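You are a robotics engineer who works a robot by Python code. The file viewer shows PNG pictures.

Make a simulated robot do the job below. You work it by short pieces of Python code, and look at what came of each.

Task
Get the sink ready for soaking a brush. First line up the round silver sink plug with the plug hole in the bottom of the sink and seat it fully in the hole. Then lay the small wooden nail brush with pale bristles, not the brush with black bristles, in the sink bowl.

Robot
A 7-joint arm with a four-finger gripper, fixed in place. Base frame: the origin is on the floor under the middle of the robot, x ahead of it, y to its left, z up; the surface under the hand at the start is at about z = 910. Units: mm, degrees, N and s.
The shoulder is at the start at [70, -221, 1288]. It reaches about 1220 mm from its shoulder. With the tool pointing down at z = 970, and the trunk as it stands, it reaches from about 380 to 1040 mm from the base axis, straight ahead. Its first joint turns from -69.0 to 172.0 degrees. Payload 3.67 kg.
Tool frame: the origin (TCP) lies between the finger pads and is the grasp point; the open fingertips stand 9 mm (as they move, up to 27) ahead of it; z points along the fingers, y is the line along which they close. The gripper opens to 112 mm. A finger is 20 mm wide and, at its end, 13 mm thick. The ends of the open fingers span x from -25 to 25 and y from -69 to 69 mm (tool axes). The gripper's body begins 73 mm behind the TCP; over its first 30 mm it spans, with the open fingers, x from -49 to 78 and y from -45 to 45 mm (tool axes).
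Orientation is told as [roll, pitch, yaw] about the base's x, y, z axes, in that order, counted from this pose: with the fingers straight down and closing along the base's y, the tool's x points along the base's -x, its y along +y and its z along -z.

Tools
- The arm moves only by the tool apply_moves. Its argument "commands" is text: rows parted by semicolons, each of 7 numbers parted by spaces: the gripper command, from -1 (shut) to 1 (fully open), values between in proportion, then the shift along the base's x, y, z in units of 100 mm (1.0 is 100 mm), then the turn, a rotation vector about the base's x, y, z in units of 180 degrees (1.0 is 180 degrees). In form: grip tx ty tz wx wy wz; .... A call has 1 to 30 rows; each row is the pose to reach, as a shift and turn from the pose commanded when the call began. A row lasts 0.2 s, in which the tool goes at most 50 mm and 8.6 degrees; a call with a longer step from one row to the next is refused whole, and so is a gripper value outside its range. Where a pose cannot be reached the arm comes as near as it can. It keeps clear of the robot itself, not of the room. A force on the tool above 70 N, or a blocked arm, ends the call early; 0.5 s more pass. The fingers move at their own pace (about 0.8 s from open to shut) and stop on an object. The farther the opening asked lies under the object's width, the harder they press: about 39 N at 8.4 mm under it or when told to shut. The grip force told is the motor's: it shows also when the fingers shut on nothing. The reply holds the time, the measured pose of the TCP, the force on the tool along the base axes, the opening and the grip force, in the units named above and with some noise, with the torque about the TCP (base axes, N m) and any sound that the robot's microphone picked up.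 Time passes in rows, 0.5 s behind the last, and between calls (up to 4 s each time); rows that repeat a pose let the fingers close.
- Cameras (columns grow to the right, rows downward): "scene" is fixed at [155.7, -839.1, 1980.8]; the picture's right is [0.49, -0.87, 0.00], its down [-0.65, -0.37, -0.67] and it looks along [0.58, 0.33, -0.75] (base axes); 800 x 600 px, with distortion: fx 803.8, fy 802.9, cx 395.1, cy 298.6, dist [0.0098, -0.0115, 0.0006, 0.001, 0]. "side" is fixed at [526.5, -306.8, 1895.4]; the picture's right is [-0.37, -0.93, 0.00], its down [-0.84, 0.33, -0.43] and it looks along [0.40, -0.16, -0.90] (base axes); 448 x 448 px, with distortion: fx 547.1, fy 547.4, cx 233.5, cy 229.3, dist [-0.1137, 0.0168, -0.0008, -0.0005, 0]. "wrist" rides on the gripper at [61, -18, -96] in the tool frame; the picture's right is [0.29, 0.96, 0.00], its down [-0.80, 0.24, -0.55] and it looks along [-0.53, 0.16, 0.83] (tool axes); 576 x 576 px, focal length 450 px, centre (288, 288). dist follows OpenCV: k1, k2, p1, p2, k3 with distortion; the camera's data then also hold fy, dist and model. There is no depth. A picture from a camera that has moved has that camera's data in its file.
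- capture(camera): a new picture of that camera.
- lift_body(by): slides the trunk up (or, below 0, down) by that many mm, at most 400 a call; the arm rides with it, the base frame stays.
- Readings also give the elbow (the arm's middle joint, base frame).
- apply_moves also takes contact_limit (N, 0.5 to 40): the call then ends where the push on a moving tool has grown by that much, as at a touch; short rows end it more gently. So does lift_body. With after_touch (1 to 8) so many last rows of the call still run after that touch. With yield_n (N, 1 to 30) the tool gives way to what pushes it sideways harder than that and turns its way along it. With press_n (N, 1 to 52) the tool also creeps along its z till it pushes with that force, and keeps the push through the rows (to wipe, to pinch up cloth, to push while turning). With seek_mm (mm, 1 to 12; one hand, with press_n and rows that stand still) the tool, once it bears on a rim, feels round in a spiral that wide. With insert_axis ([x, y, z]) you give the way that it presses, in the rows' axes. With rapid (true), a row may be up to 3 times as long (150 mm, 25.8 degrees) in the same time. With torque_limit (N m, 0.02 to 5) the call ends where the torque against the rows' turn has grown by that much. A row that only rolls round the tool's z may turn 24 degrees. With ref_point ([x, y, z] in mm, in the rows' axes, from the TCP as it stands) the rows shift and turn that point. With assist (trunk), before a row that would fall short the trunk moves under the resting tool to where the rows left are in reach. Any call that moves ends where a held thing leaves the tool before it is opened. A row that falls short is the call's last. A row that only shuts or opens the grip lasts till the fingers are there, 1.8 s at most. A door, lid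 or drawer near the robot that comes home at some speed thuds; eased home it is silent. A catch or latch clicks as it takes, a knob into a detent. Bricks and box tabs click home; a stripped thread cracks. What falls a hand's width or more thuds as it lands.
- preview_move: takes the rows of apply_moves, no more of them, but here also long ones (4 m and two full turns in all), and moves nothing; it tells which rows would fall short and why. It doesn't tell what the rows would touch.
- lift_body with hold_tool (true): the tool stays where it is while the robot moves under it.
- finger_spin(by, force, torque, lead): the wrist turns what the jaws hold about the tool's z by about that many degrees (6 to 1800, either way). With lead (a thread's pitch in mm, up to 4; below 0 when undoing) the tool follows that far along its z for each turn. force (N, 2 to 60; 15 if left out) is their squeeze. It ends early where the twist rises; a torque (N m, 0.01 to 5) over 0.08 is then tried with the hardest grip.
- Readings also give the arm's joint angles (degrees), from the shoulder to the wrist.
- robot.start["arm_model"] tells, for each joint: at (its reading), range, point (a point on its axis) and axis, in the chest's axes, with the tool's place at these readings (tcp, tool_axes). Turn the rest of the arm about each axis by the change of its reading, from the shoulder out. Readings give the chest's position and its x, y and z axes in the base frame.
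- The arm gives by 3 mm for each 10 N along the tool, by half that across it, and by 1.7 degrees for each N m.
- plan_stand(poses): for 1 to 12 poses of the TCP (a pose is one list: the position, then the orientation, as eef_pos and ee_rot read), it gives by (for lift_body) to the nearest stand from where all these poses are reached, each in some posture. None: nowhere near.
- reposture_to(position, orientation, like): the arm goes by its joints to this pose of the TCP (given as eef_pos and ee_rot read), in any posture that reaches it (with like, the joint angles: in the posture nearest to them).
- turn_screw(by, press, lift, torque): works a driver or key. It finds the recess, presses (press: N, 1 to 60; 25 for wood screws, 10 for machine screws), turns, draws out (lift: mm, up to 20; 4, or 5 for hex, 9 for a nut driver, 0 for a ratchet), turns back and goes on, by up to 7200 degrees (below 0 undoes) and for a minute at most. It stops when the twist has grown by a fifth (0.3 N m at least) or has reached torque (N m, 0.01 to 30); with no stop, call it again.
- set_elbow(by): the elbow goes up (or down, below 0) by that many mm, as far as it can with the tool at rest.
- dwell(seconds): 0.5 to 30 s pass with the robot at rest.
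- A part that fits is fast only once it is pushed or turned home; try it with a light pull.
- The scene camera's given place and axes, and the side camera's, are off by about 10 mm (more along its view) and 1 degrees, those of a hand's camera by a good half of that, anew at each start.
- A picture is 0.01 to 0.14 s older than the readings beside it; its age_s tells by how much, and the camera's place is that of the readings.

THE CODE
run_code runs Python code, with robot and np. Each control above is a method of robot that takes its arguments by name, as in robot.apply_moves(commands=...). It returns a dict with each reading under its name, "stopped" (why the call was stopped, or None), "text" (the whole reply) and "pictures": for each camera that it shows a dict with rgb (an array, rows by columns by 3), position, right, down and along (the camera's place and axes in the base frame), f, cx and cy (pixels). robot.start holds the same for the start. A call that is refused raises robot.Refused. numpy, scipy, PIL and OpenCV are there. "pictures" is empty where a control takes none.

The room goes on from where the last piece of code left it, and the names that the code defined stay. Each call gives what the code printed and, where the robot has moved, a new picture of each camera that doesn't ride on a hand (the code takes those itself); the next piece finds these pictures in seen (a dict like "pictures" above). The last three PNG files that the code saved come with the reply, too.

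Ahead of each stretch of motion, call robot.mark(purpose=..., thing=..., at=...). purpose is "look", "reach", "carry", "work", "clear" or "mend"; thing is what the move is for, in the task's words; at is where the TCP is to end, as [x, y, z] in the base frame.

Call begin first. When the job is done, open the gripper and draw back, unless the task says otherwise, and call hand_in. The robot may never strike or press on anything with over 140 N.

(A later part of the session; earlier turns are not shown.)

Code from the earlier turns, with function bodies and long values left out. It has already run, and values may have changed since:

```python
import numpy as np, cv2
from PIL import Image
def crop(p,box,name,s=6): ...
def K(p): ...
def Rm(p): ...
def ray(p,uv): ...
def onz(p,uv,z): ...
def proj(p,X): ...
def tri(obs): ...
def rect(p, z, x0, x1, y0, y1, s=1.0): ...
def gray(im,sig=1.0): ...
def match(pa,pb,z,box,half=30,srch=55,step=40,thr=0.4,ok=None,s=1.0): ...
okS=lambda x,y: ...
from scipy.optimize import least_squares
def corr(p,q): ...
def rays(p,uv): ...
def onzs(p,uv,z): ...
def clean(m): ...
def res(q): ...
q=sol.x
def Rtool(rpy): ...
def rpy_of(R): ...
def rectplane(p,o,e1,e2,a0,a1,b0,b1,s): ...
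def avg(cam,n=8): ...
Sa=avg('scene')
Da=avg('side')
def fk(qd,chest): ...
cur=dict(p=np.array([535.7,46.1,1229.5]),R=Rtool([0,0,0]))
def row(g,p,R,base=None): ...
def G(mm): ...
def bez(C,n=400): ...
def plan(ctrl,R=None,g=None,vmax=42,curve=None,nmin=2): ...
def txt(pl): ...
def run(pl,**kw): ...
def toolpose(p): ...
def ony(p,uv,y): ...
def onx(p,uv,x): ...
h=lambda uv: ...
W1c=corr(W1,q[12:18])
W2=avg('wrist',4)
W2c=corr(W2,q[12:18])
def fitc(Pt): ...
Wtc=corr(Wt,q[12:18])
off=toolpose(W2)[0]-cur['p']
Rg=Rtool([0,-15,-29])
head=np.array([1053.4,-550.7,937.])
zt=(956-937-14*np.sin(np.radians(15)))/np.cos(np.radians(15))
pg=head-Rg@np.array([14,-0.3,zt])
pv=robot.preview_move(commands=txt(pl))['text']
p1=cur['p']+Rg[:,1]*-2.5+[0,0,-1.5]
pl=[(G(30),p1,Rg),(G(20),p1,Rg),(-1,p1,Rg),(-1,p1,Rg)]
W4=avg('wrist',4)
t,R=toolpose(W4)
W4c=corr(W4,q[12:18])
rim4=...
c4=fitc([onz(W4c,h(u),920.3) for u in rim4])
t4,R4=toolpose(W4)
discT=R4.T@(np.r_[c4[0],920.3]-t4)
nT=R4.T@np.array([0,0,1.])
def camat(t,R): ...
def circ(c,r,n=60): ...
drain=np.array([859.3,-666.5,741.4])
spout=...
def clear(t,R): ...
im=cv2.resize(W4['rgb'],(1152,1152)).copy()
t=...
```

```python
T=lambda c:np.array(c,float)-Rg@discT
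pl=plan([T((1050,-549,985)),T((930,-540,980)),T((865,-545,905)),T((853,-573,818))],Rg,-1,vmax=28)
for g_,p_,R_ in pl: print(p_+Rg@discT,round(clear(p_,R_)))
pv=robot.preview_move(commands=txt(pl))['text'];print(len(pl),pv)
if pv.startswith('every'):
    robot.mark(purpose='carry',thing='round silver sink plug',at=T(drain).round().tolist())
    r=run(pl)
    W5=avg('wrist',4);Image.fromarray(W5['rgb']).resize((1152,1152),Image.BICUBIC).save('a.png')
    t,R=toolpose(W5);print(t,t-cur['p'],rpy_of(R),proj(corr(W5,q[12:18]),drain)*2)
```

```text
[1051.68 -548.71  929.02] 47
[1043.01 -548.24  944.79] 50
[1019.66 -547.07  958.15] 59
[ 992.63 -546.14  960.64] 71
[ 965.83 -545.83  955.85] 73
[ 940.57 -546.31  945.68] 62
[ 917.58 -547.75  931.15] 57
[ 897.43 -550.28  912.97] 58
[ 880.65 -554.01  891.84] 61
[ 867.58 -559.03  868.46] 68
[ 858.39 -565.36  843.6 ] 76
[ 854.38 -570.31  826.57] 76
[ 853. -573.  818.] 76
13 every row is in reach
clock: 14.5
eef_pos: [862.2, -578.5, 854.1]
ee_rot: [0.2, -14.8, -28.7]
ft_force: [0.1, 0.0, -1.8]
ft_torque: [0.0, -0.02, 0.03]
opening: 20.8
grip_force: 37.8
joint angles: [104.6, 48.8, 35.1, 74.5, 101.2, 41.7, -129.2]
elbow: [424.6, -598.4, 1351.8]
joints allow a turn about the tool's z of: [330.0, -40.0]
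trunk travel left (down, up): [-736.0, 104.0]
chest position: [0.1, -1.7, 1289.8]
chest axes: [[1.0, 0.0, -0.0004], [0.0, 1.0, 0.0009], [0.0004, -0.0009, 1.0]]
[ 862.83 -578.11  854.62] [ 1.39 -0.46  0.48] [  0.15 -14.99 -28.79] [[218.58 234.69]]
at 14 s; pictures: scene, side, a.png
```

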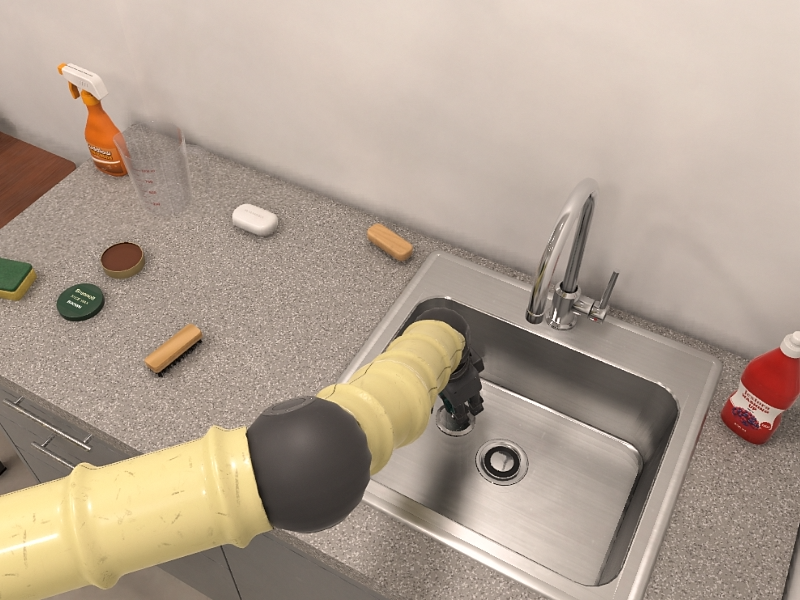

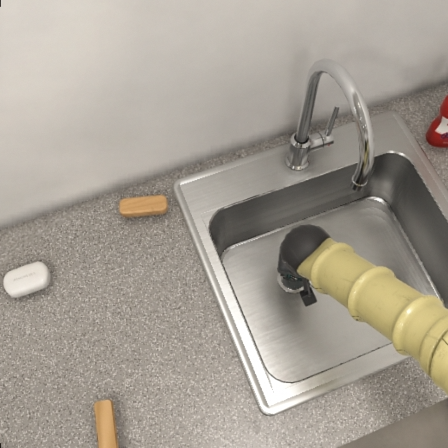

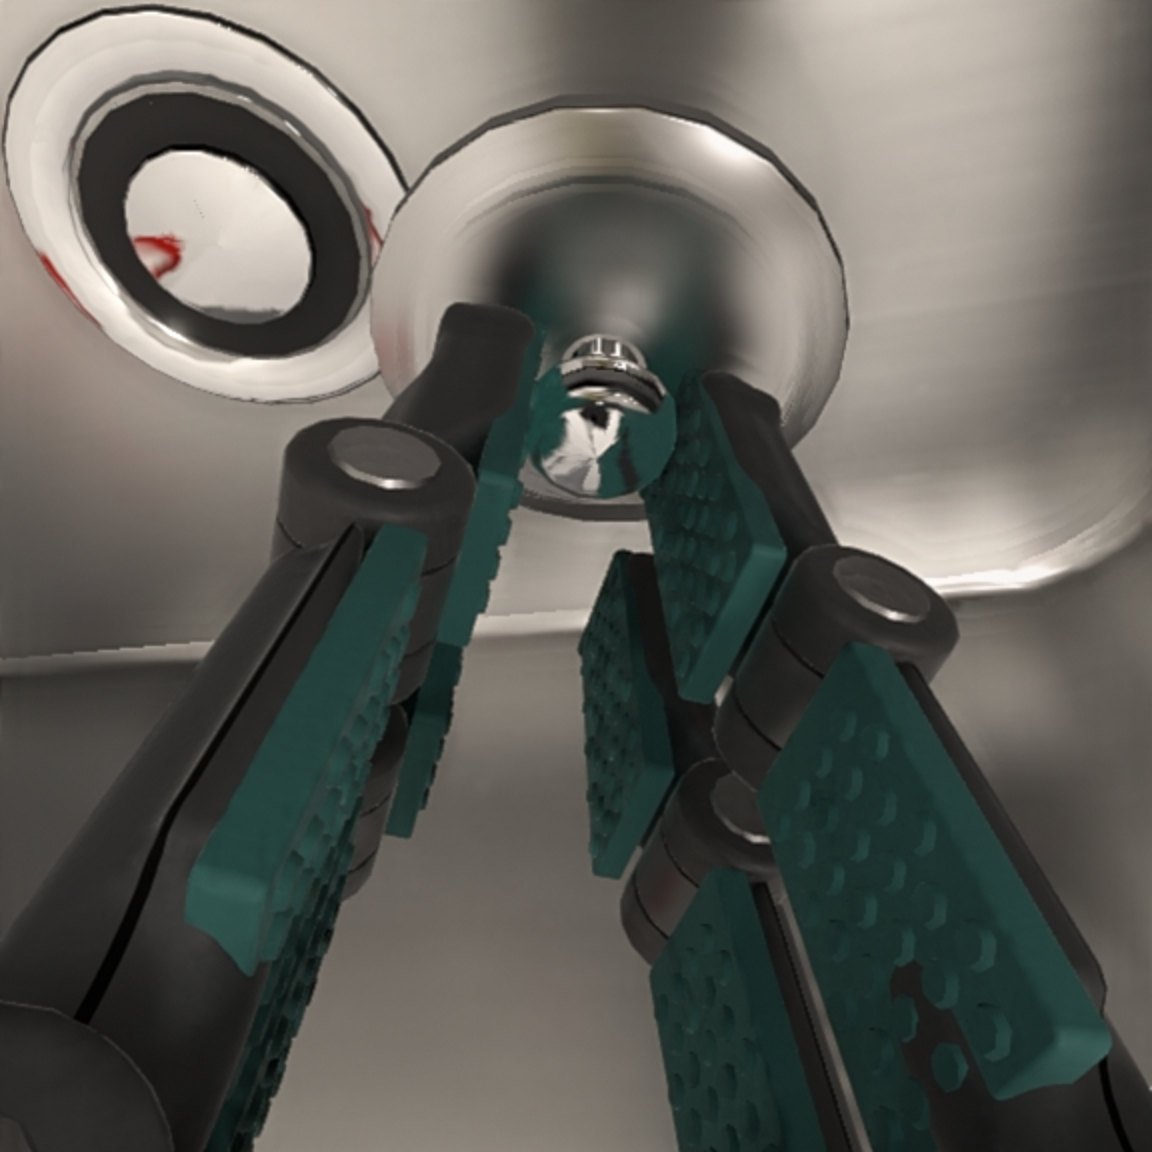

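```python
from scipy.ndimage import map_coordinates
W5c=corr(W5,q[12:18]);Sac=corr(Sa,q[:6]);Dac=corr(Da,q[6:12])
def edges(p,c,r0,r1,sign,angs=np.arange(0,360,6),mode='grad'):
    g=cv2.cvtColor(p['rgb'],cv2.COLOR_RGB2GRAY).astype('f4');out=[]
    rs=np.arange(r0,r1,0.1)
    for a in np.radians(angs):
        uv=proj(p,c+np.outer(rs,[np.cos(a),np.sin(a),0]))
        v=map_coordinates(g,[uv[:,1],uv[:,0]],order=1)
        i0=v.argmin();thr=v[i0]+35
        idxs=np.where(v>thr)[0];idxs=idxs[idxs>i0] if sign>0 else idxs[idxs<i0][::-1]
        if len(idxs): out.append(uv[idxs[0]])
    return np.array(out)
for sign in (1,-1):
    E=[(p,edges(p,drain,14,38,sign)) for p in (W5c,Sac,Dac)]
    for z in (738,740,742,744):
        print(sign,z,[fitc(onzs(p,e,z)) for p,e in E])
fl=[(120,5),(62,25),(18,70),(3,140),(15,215),(55,285),(115,347),(190,390),(275,403),(345,391),(400,177),(360,120),(310,70),(250,32),(185,10)]
hole=[(160,72),(110,87),(78,125),(68,175),(215,78),(270,102),(320,142),(357,192)]
for z in (740,742,744,746): print(z,fitc([onz(W5c,h(u),z) for u in fl]),fitc([onz(W5c,h(u),z) for u in hole]))
crop(W5,(0,0,215,215),'a.png',5)
Image.fromarray(np.hstack([rect(p,741.4,799,919,-726,-606,4) for p in (W5c,Sac,Dac)])).save('b.png')
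```

```text
1 738 [(array([ 863.65, -669.1 ]), np.float64(29.93), np.float64(6.27)), (array([ 861.82, -665.7 ]), np.float64(30.0), np.float64(0.57)), (array([ 860.1 , -667.81]), np.float64(29.89), np.float64(0.8))]
1 740 [(array([ 862.79, -667.89]), np.float64(29.62), np.float64(6.21)), (array([ 860.68, -665.98]), np.float64(29.95), np.float64(0.57)), (array([ 859.54, -667.2 ]), np.float64(29.83), np.float64(0.8))]
1 742 [(array([ 861.94, -666.68]), np.float64(29.3), np.float64(6.14)), (array([ 859.54, -666.26]), np.float64(29.9), np.float64(0.57)), (array([ 858.97, -666.58]), np.float64(29.78), np.float64(0.8))]
1 744 [(array([ 861.08, -665.47]), np.float64(28.99), np.float64(6.08)), (array([ 858.4 , -666.53]), np.float64(29.85), np.float64(0.57)), (array([ 858.41, -665.96]), np.float64(29.73), np.float64(0.79))]
-1 738 [(array([ 862.3 , -669.43]), np.float64(21.17), np.float64(0.42)), (array([ 861.15, -665.52]), np.float64(20.01), np.float64(4.32)), (array([ 860.56, -668.42]), np.float64(21.65), np.float64(0.8))]
-1 740 [(array([ 861.46, -668.22]), np.float64(20.95), np.float64(0.41)), (array([ 860.01, -665.8 ]), np.float64(19.97), np.float64(4.31)), (array([ 860. , -667.8]), np.float64(21.61), np.float64(0.8))]
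-1 742 [(array([ 860.62, -667.  ]), np.float64(20.73), np.float64(0.41)), (array([ 858.87, -666.08]), np.float64(19.94), np.float64(4.3)), (array([ 859.43, -667.18]), np.float64(21.57), np.float64(0.8))]
-1 744 [(array([ 859.78, -665.79]), np.float64(20.5), np.float64(0.4)), (array([ 857.73, -666.35]), np.float64(19.91), np.float64(4.3)), (array([ 858.86, -666.56]), np.float64(21.53), np.float64(0.79))]
740 (array([ 860.81, -667.85]), np.float64(46.47), np.float64(1.03)) (array([ 859.78, -665.72]), np.float64(33.7), np.float64(0.21))
742 (array([ 859.97, -666.64]), np.float64(45.97), np.float64(1.01)) (array([ 858.95, -664.54]), np.float64(33.34), np.float64(0.21))
744 (array([ 859.14, -665.43]), np.float64(45.48), np.float64(1.0)) (array([ 858.13, -663.35]), np.float64(32.98), np.float64(0.21))
746 (array([ 858.3 , -664.22]), np.float64(44.98), np.float64(0.99)) (array([ 857.3 , -662.16]), np.float64(32.62), np.float64(0.21))
at 14 s; pictures: a.png, b.png
```

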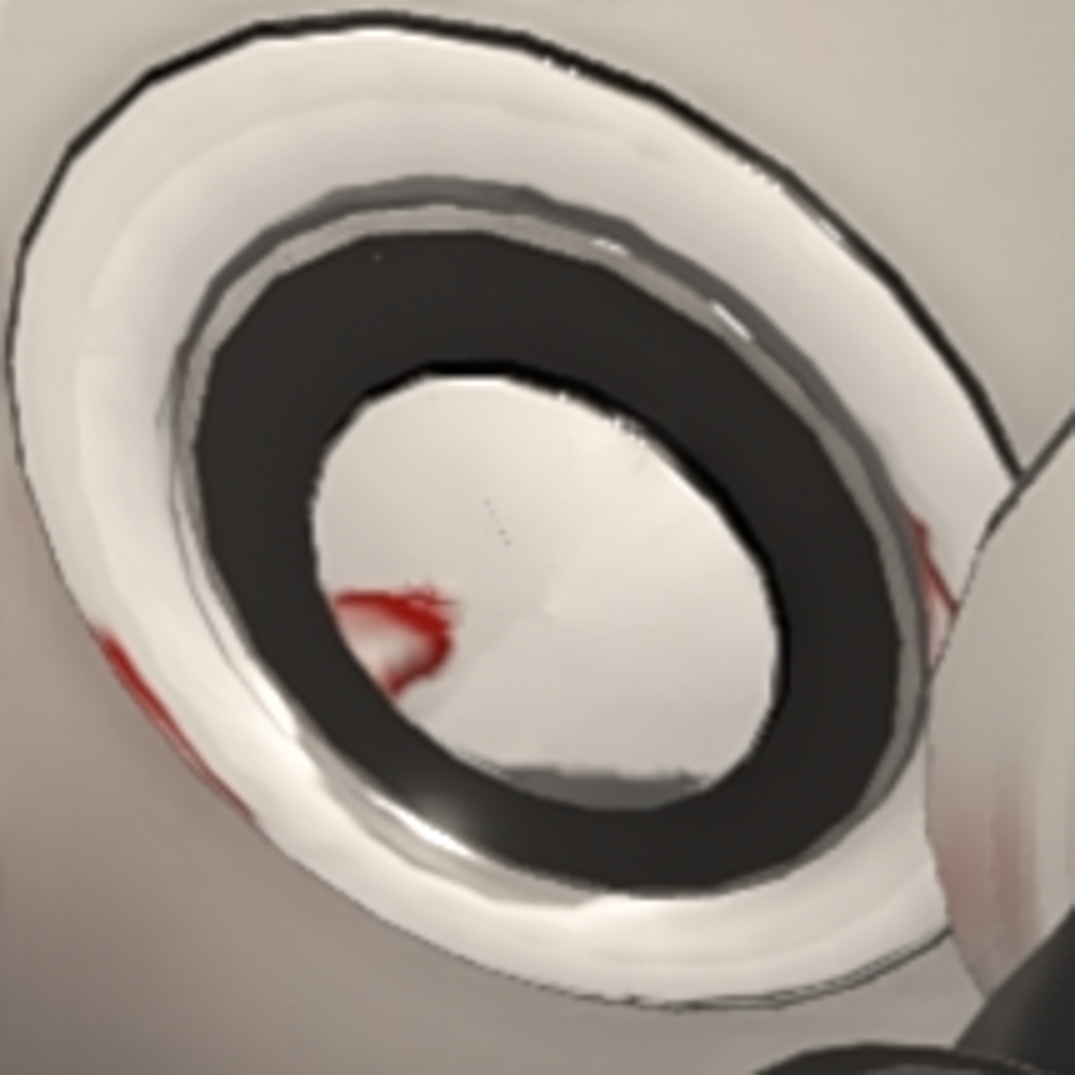

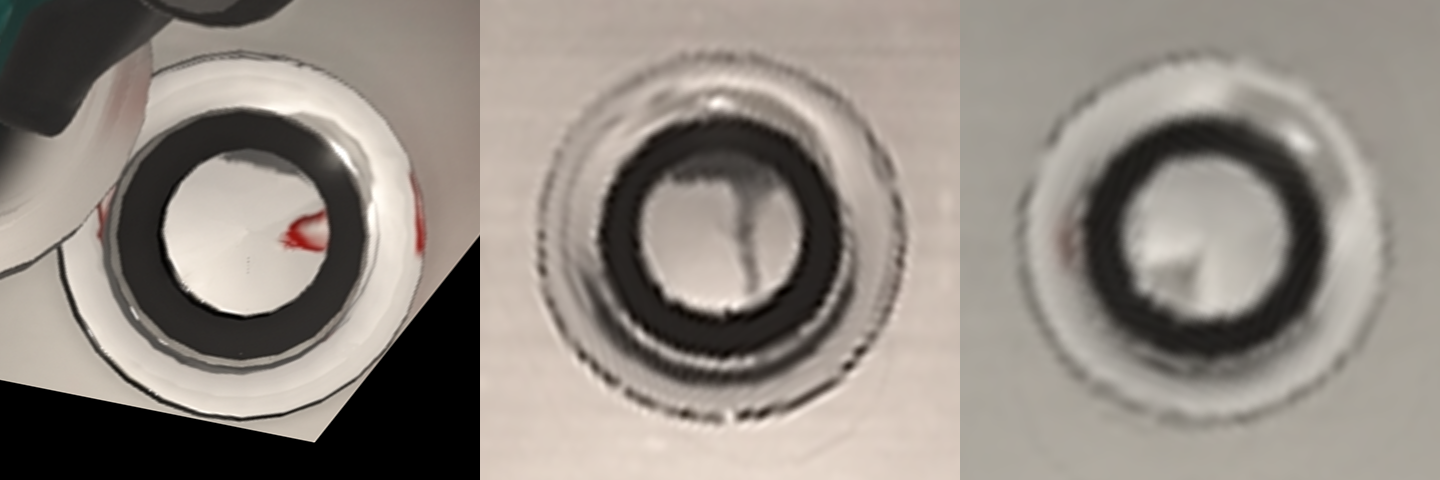

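```python
drain=np.array([860.2,-666.5,742.])
off=np.array([1.2,-0.5,0.4])
pl=plan([T((857,-625,772))-off,T((860.2,-666.5,762))-off],Rg,-1,vmax=24)
print([round(clear(p_,R_)) for g_,p_,R_ in pl])
pv=robot.preview_move(commands=txt(pl))['text'];print(len(pl),pv)
def look(name='a.png',circles=()):
    W=avg('wrist',4);t,R=toolpose(W);Wc=corr(W,q[12:18])
    im=cv2.resize(W['rgb'],(1152,1152),interpolation=cv2.INTER_CUBIC)
    for c,rr in circles:
        for u in proj(Wc,circ(c,rr))*2+.5: cv2.circle(im,(int(round(u[0])),int(round(u[1]))),1,(255,0,0),-1)
    Image.fromarray(im).save(name)
    print('tool',t,t-cur['p'],rpy_of(R),'disc',t+R@discT);return Wc
if pv.startswith('every'):
    r=run(pl)
    W6=look(circles=[(drain,46),(drain,30)])
```

```text
[73, 67, 60, 55, 52, 50, 50]
7 every row is in reach
clock: 16.3
eef_pos: [868.0, -672.3, 796.6]
ee_rot: [0.2, -14.7, -28.7]
ft_force: [-0.8, 0.3, -1.1]
ft_torque: [-0.02, 0.01, 0.0]
opening: 20.8
grip_force: 38.6
joint angles: [93.8, 50.1, 41.3, 60.2, 108.9, 40.3, -144.9]
elbow: [425.2, -606.0, 1286.2]
joints allow a turn about the tool's z of: [340.0, -30.0]
trunk travel left (down, up): [-736.0, 104.0]
chest position: [0.3, -1.8, 1289.8]
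chest axes: [[1.0, 0.0, -0.0005], [0.0, 1.0, 0.0009], [0.0005, -0.0009, 1.0]]
tool [ 867.55 -672.33  797.34] [ 0.11 -1.68 -0.4 ] [  0.07 -14.95 -28.73] disc [ 859.08 -667.68  761.22]
at 16 s; pictures: scene, side, a.png
```

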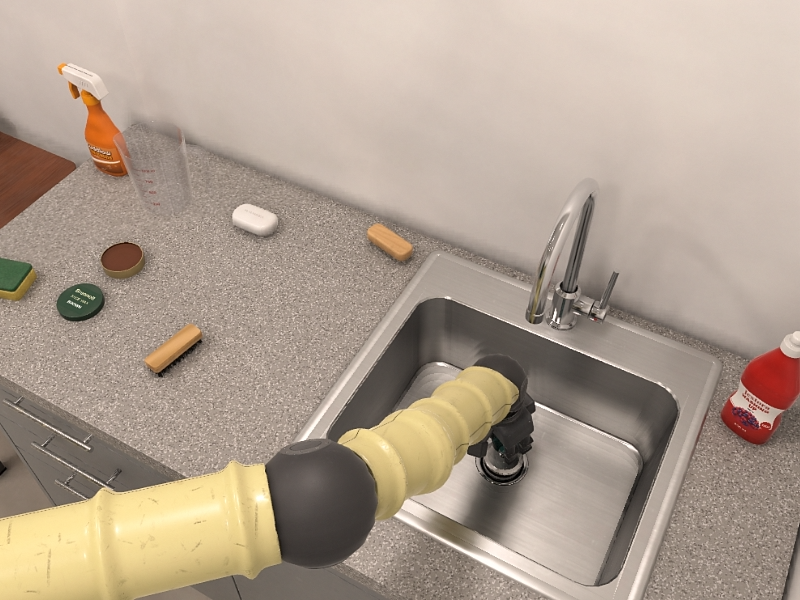

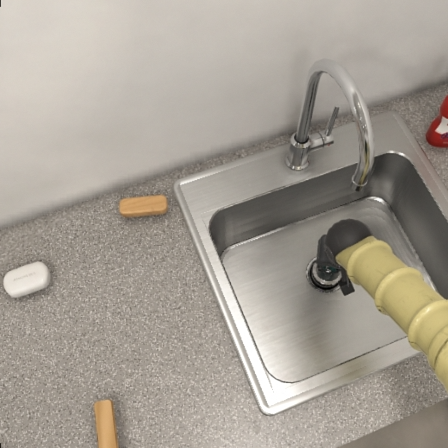

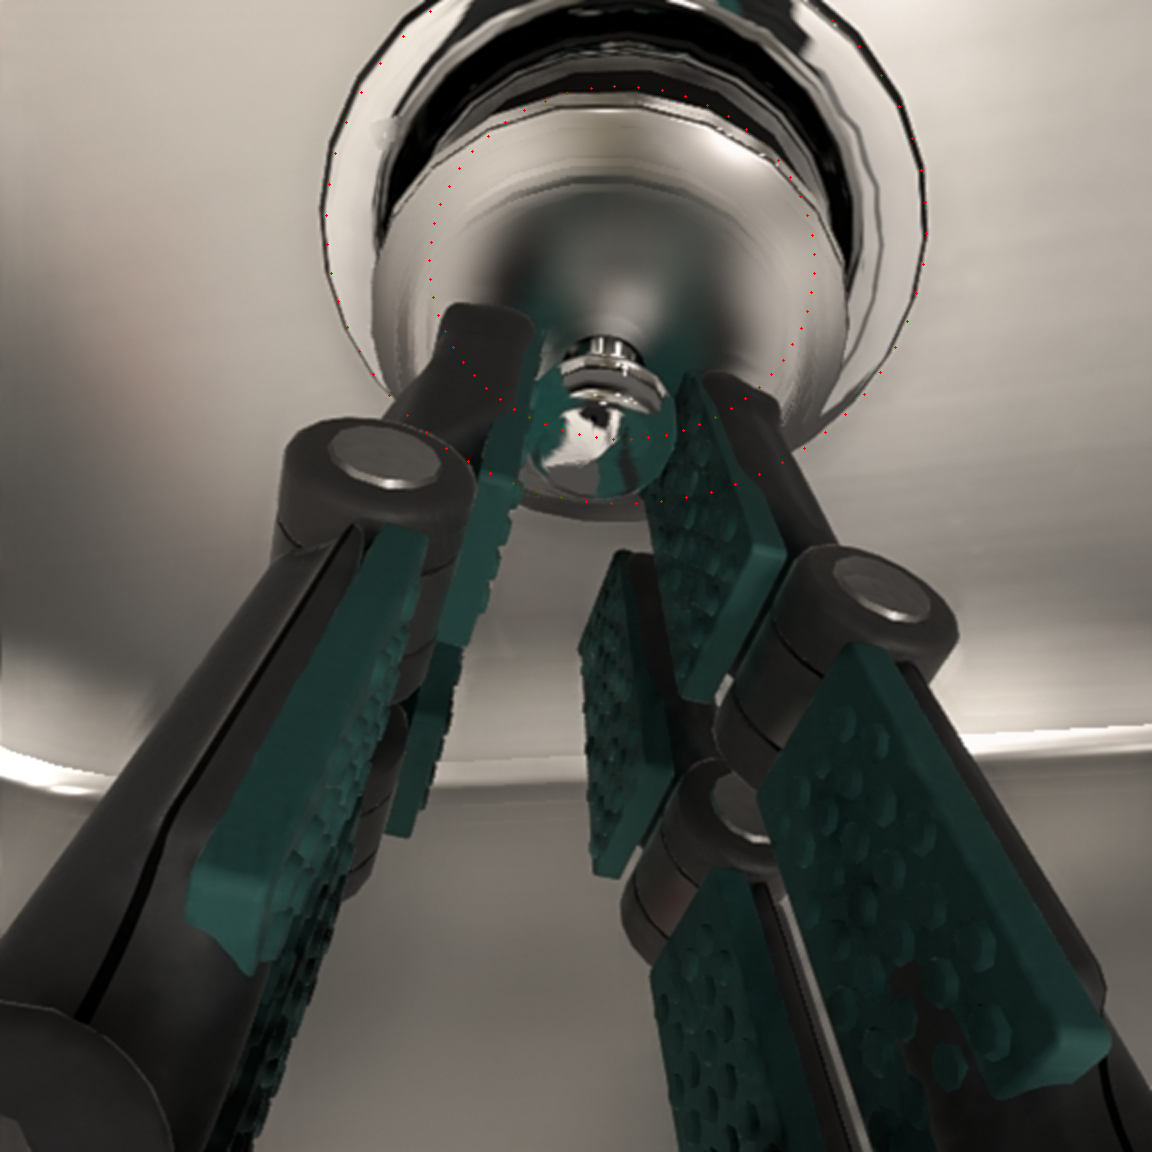

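```python
def darkline(p,c,r0,r1,angs):
    g=cv2.cvtColor(p['rgb'],cv2.COLOR_RGB2GRAY).astype('f4');out=[];rs=np.arange(r0,r1,0.05)
    for a in np.radians(angs):
        uv=proj(p,c+np.outer(rs,[np.cos(a),np.sin(a),0]))
        if uv.min()<0: continue
        v=map_coordinates(g,[uv[:,1],uv[:,0]],order=3);i=v.argmin()
        if 3<i<len(rs)-4 and min(v[0],v[-1])-v[i]>25: out.append(uv[i])
    return np.array(out)
A=np.arange(0,360,2)
f5=darkline(W5c,drain,43.5,48.5,A);f6=darkline(W6,drain,43.5,48.5,A)
f5=f5[(f5[:,0]<200)&~((f5[:,0]>185)&(f5[:,1]>95))];f6=f6[f6[:,1]<185]
b5=edges(W5c,drain,14,33,1);b5=b5[np.abs(np.linalg.norm(onzs(W5c,b5,742)[:,:2]-drain[:2],axis=1)-30)<2]
b6=np.array([h(u) for u in [(505,106),(530,91),(560,80),(600,73),(645,71),(680,78),(718,92),(750,111),(775,137),(795,167)]])
def circfit(obs,x0):
    f=lambda x:np.concatenate([np.linalg.norm(onzs(p,e,x[2])[:,:2]-x[:2],axis=1)-x[3] for p,e in obs])
    s=least_squares(f,x0,loss='soft_l1',f_scale=.3);return s.x,np.abs(s.fun).mean().round(2)
print(len(f5),len(f6),circfit([(W5c,f5),(W6,f6)],[*drain,46]))
print(circfit([(W5c,b5),(W6,b6)],[*drain,30]))
for z in (740,741,742): print(z,fitc(onzs(W5c,f5,z)),fitc(onzs(W6,f6,z)))
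crop(W6,(150,0,475,270),'a.png',4)
```

```text
79 74 (array([ 860.11, -666.91,  740.94,   46.16]), np.float64(0.31))
(array([ 859.89, -665.75,  742.27,   30.78]), np.float64(0.26))
740 (array([ 860.73, -667.06]), np.float64(46.03), np.float64(0.83)) (array([ 860.31, -667.04]), np.float64(46.63), np.float64(0.29))
741 (array([ 860.31, -666.46]), np.float64(45.78), np.float64(0.83)) (array([ 859.75, -666.9 ]), np.float64(46.28), np.float64(0.29))
742 (array([ 859.89, -665.86]), np.float64(45.54), np.float64(0.83)) (array([ 859.19, -666.76]), np.float64(45.92), np.float64(0.29))
at 16 s; pictures: a.png
```

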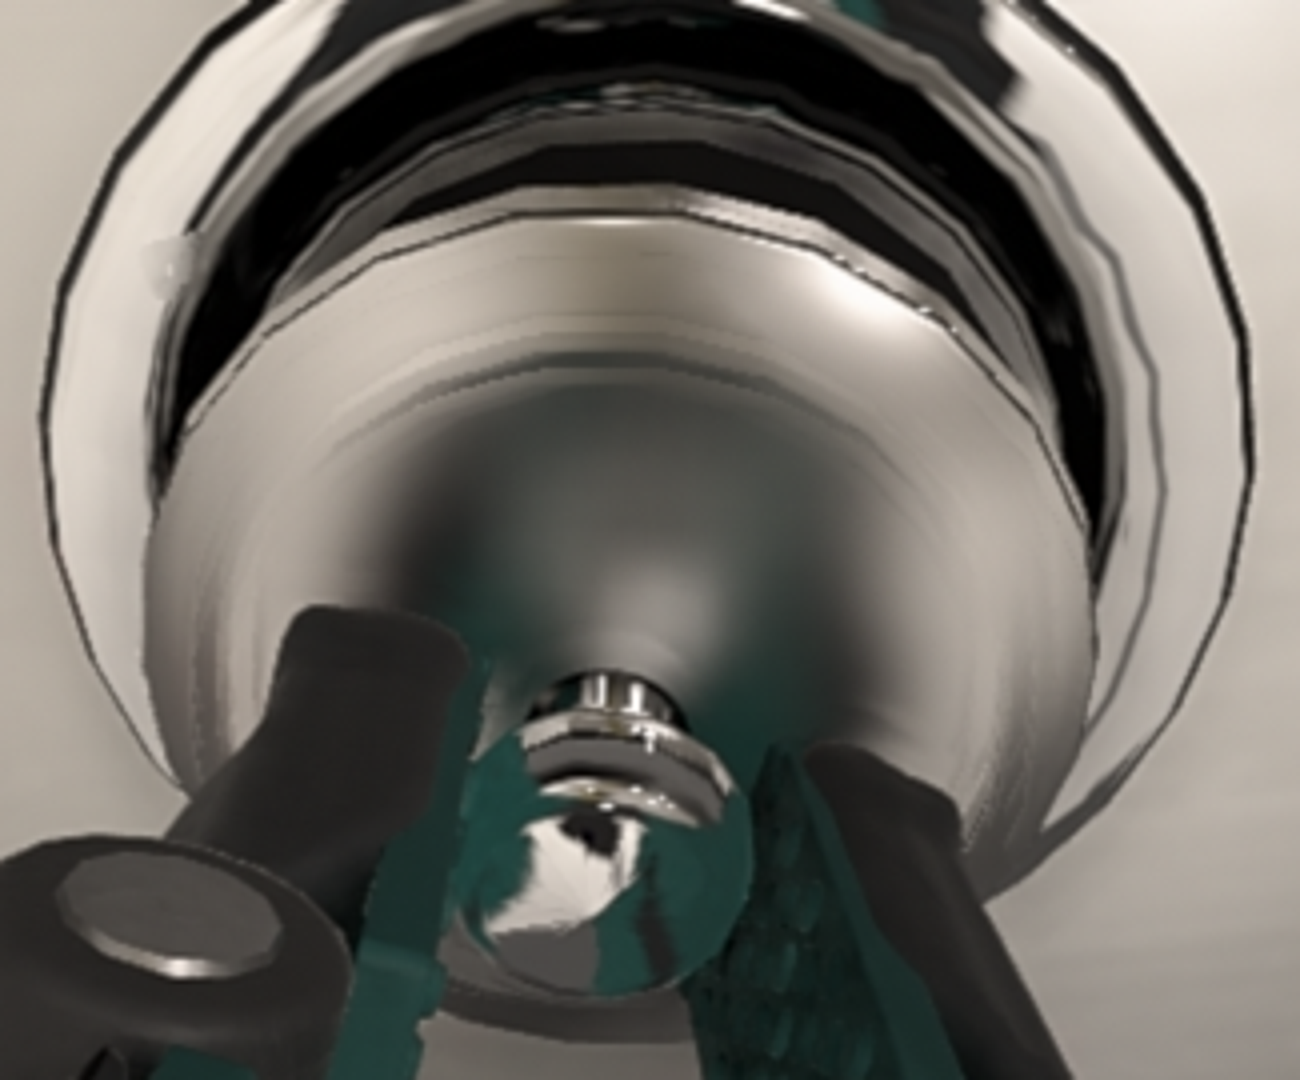

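```python
drain=np.array([860.0,-666.7,741.])
p0=cur['p'].copy()
pl=[(-1,p0+[0.7,0.6,-d],Rg) for d in (4,8,10.5,12.5,14,15.5,17,18.5,20,21.5,23,24.5)]
robot.mark(purpose='carry',thing='round silver sink plug',at=(p0+[0.7,0.6,-17]).round().tolist())
r=run(pl,contact_limit=6)
W7=look(circles=[(drain,46.2)])
```

```text
clock: 18.6
eef_pos: [868.2, -669.2, 783.2]
ee_rot: [0.2, -14.8, -28.7]
ft_force: [-0.7, 0.1, 0.4]
ft_torque: [-0.01, 0.01, 0.0]
opening: 20.8
grip_force: 38.4
joint angles: [92.2, 49.5, 41.8, 59.1, 109.2, 39.7, -145.2]
elbow: [424.9, -602.0, 1273.3]
joints allow a turn about the tool's z of: [340.0, -30.0]
trunk travel left (down, up): [-738.0, 102.0]
chest position: [0.0, -1.5, 1289.7]
chest axes: [[1.0, 0.0, -0.0003], [0.0, 1.0, 0.0007], [0.0003, -0.0007, 1.0]]
stopped in row 9: the force on the tool changed by as much as was asked; the commanded pose now lies on the row's line, as far along as the tool got
tool [ 868.05 -670.68  783.82] [-0.15 -1.48  0.62] [  0.05 -14.88 -28.7 ] disc [ 859.54 -666.01  747.7 ]
at 19 s; pictures: scene, side, a.png
```

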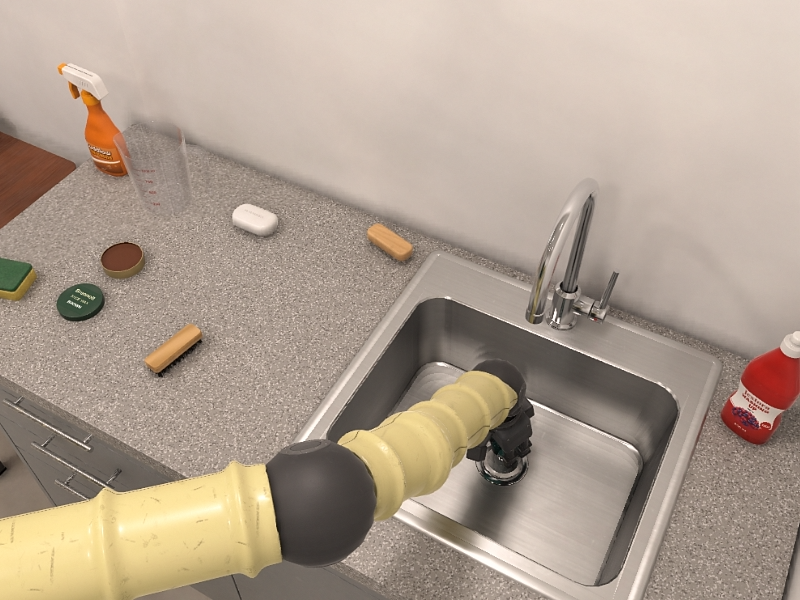

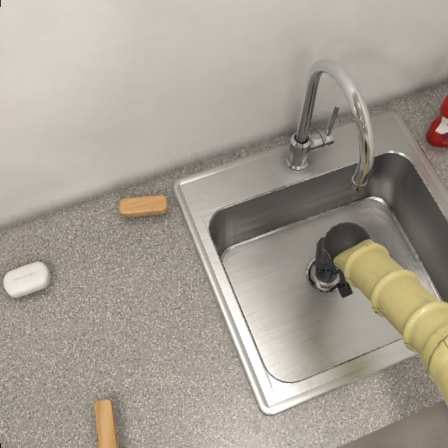

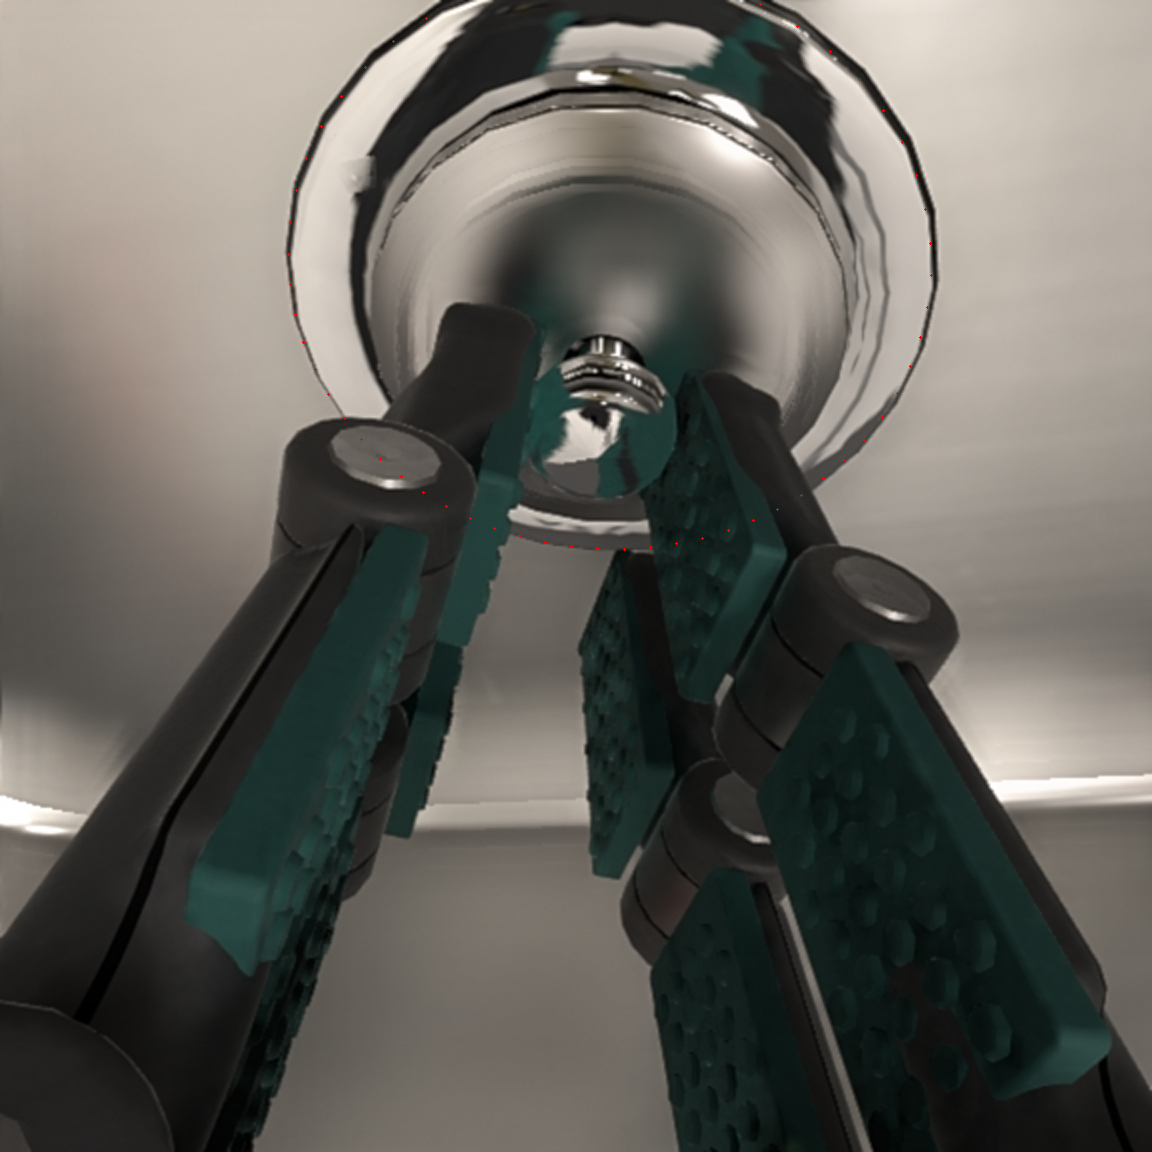

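```python
def flange(W,zs=(741,)):
    f=darkline(W,drain,43.5,48.5,A);f=f[f[:,1]<190]
    for z in zs: print('flange',z,len(f),fitc(onzs(W,f,z)))
flange(W7)
robot.mark(purpose='work',thing='round silver sink plug',at=[868,-671,781])
p0=cur['p'].copy()
pl=[(-1,p0+[0.1,-0.2,-d],Rg) for d in (1.5,3,4.5,6,6,6,6)]
r=run(pl)
W8=look(circles=[(drain,46.2)]);flange(W8)
```

```text
flange 741 72 (array([ 859.83, -666.38]), np.float64(46.33), np.float64(0.25))
clock: 20.0
eef_pos: [868.3, -669.1, 783.1]
ee_rot: [0.2, -14.8, -28.7]
ft_force: [0.0, -1.9, 11.5]
mean force: [-0.06, -1.52, 10.75]
ft_torque: [0.0, 0.12, 0.04]
opening: 20.8
grip_force: 38.1
joint angles: [92.0, 49.4, 42.0, 58.7, 109.4, 39.8, -145.4]
elbow: [429.5, -602.0, 1275.2]
joints allow a turn about the tool's z of: [340.0, -30.0]
trunk travel left (down, up): [-738.0, 102.0]
chest position: [-0.2, -0.4, 1289.0]
chest axes: [[1.0, -0.0001, 0.0005], [0.0001, 1.0, 0.0002], [-0.0005, -0.0002, 1.0]]
tool [ 868.13 -670.64  783.7 ] [-0.17 -1.24  6.5 ] [  0.04 -14.87 -28.74] disc [ 859.61 -665.98  747.59]
flange 741 71 (array([ 859.79, -666.43]), np.float64(46.34), np.float64(0.23))
at 20 s; pictures: scene, side, a.png
```

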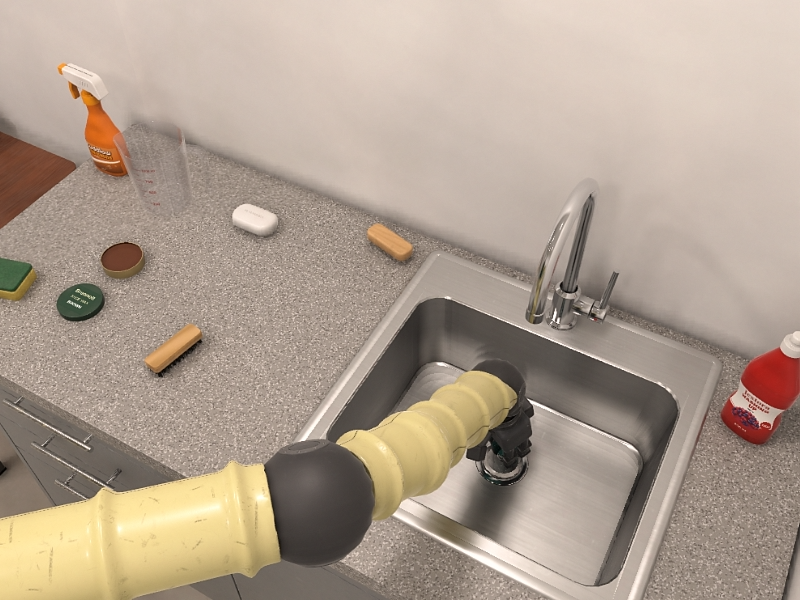

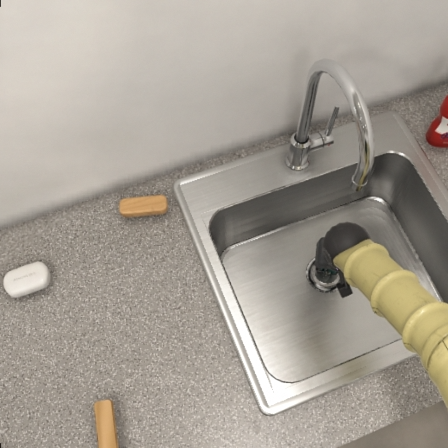

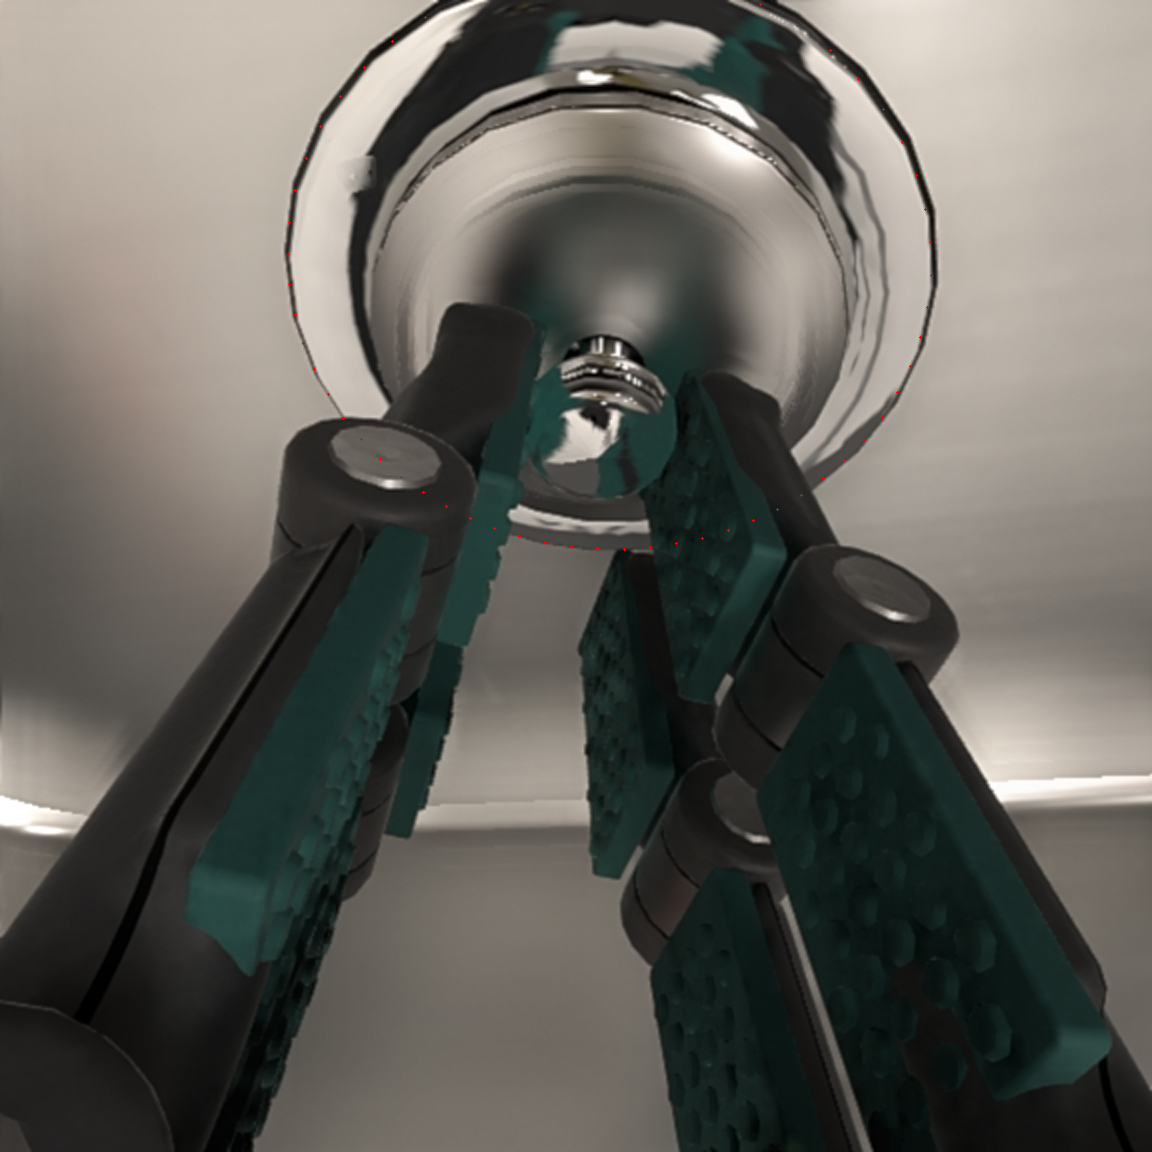

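```python
def enh(p,box,s):
    g=cv2.cvtColor(p['rgb'],cv2.COLOR_RGB2GRAY).astype('f4');g=(g-cv2.GaussianBlur(g,(0,0),6))*14+128
    return cv2.resize(np.clip(g[box[1]:box[3],box[0]:box[2]],0,255).astype('u1'),None,fx=s,fy=s,interpolation=cv2.INTER_CUBIC)
def ncc_z(pa,pb,box,zs):
    out=[]
    for z in zs:
        a=gray(rect(pa,z,*box,2),1.2)[8:-8,8:-8];b=gray(rect(pb,z,*box,2),1.2)[8:-8,8:-8]
        out.append(round(float(np.corrcoef(a.ravel(),b.ravel())[0,1]),2))
    return dict(zip(zs,out))
print('ledge',ncc_z(W1c,W2c,(1020,1080,-495,-455),[910,911,912,913,914,915,916,917,918]))
print(tri([(W1c,h((585,425))),(W2c,h((1003,203)))]),tri([(W1c,h((583,503))),(W2c,h((1040,403)))]))
print('counter',ncc_z(W1c,W2c,(1108,1134,-560,-520),[907,908,909,910,911,912,913,914,915,916]))
print('counter',ncc_z(W1c,Sac,(930,1020,-390,-330),[907,908,909,910,911,912,913,914,915,916]))
Image.fromarray(np.hstack([np.clip(gray(rect(p,914,1010,1100,-520,-440,5),2)*25+128,0,255).astype('u1') for p in (W1c,W2c,Sac)])).save('b.png')
crop(W8,(135,0,480,285),'a.png',4)
Sb=avg('scene');crop(Sb,(465,430,540,495),'c.png',10)
```

```text
ledge {910: 0.33, 911: 0.33, 912: 0.31, 913: 0.24, 914: 0.15, 915: 0.05, 916: -0.04, 917: -0.11, 918: -0.11}
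(array([1027.4, -480.4,  912.1]), [0.0, 0.0]) (array([1040.8, -478.5,  943.2]), [4.4, 4.4])
counter {907: 0.11, 908: 0.08, 909: -0.02, 910: -0.05, 911: -0.07, 912: -0.11, 913: -0.15, 914: -0.14, 915: -0.1, 916: -0.04}
counter {907: 0.27, 908: 0.35, 909: 0.43, 910: 0.5, 911: 0.57, 912: 0.64, 913: 0.68, 914: 0.71, 915: 0.73, 916: 0.73}
at 20 s; pictures: b.png, a.png, c.png
```

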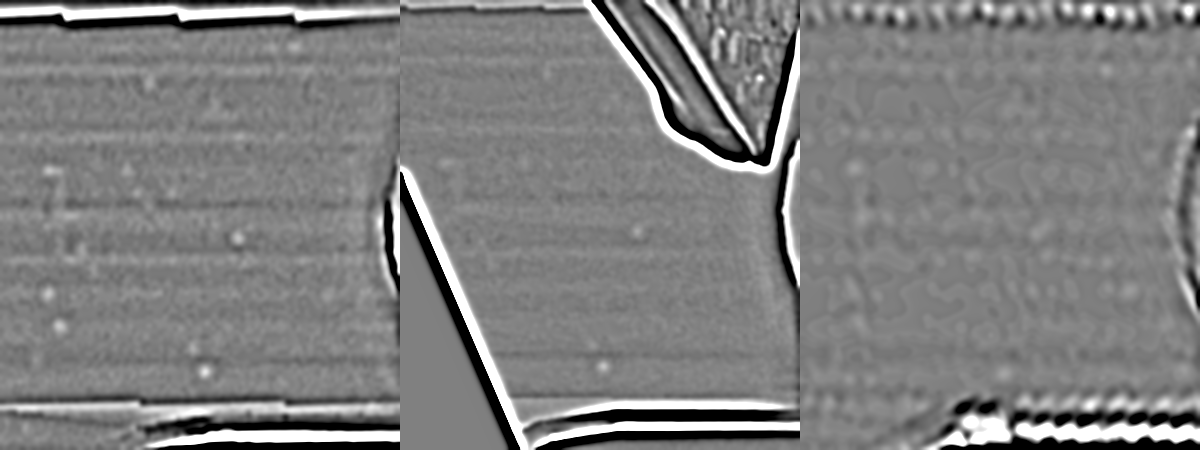

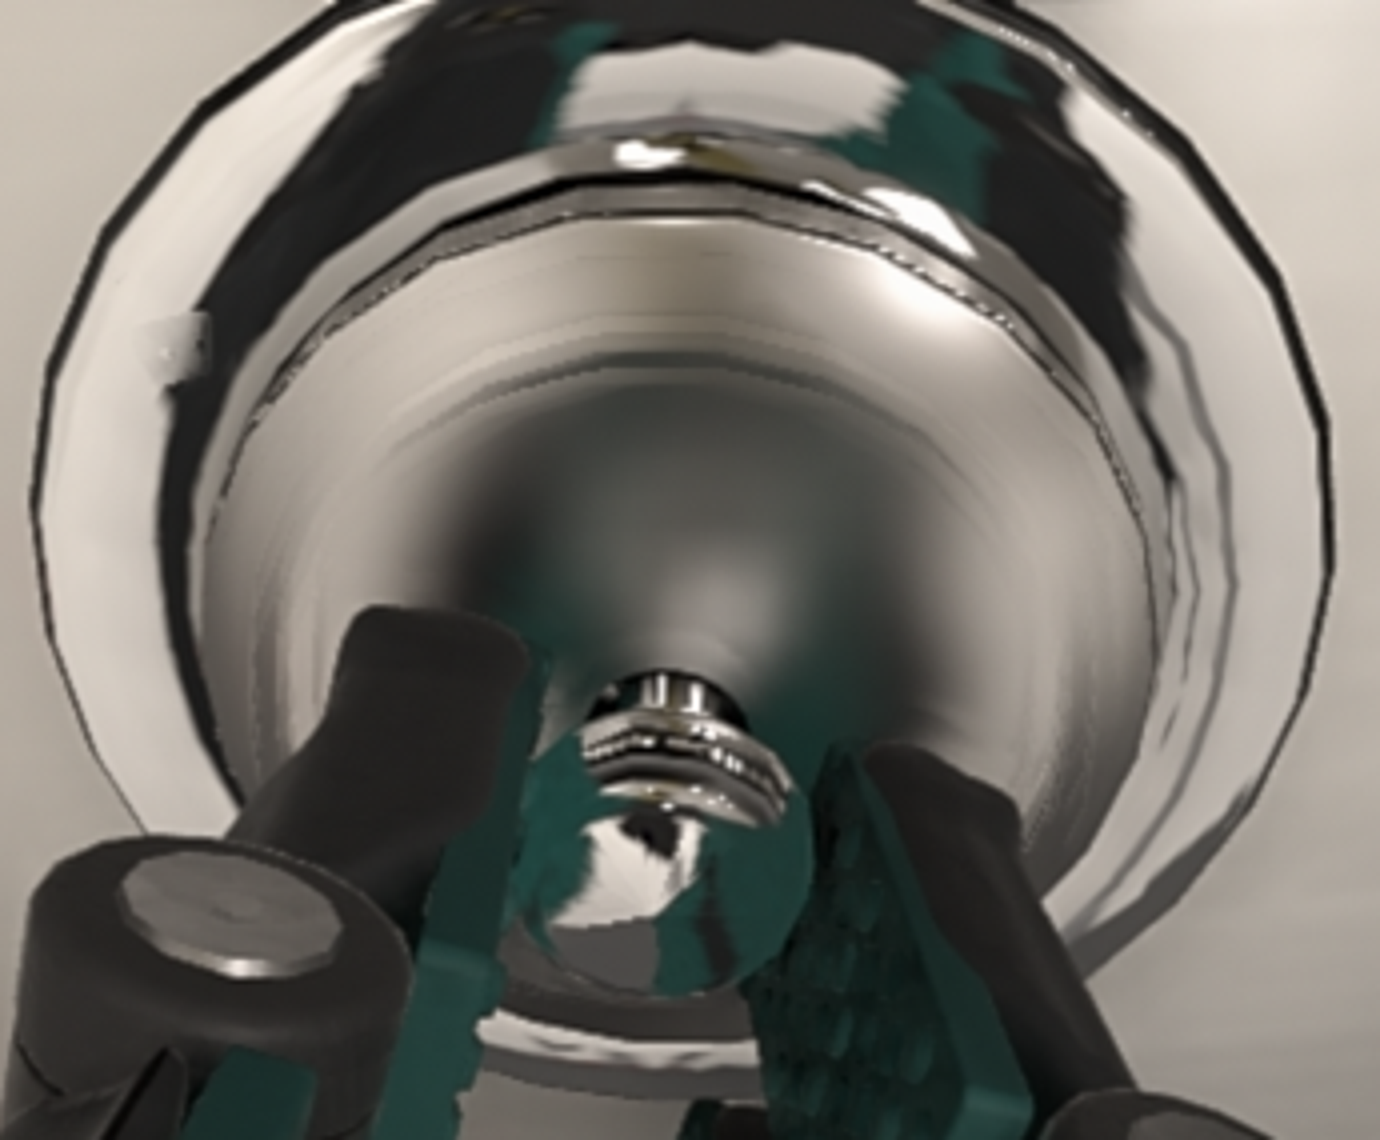

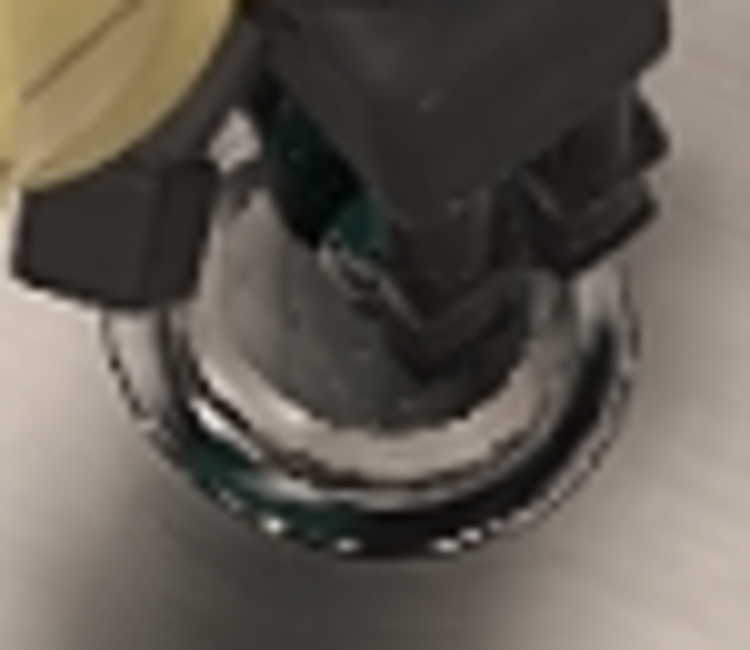

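```python
pl=[(-1,p0+[0.1,0.0,-d],Rg) for d in (8.5,11,13,13,13)]
r=run(pl)
W9=look(circles=[(drain,46.2)]);flange(W9)
```

```text
clock: 21.1
eef_pos: [868.5, -669.1, 783.0]
ee_rot: [0.2, -14.7, -28.7]
ft_force: [-2.3, -0.9, 22.1]
mean force: [-2.7, -0.11, 21.99]
ft_torque: [0.08, 0.23, 0.02]
opening: 20.8
grip_force: 38.3
joint angles: [91.5, 49.3, 42.4, 58.2, 109.7, 40.0, -145.9]
elbow: [429.6, -598.6, 1272.1]
joints allow a turn about the tool's z of: [340.0, -20.0]
trunk travel left (down, up): [-738.0, 102.0]
chest position: [-2.4, 1.0, 1289.9]
chest axes: [[1.0, -0.0001, 0.0015], [0.0001, 1.0, -0.0007], [-0.0015, 0.0007, 1.0]]
tool [ 868.36 -670.63  783.61] [ 0.06 -1.43 13.41] [  0.07 -14.8  -28.73] disc [ 859.81 -665.92  747.51]
flange 741 71 (array([ 859.83, -666.43]), np.float64(46.33), np.float64(0.2))
at 21 s; pictures: scene, side, a.png
```

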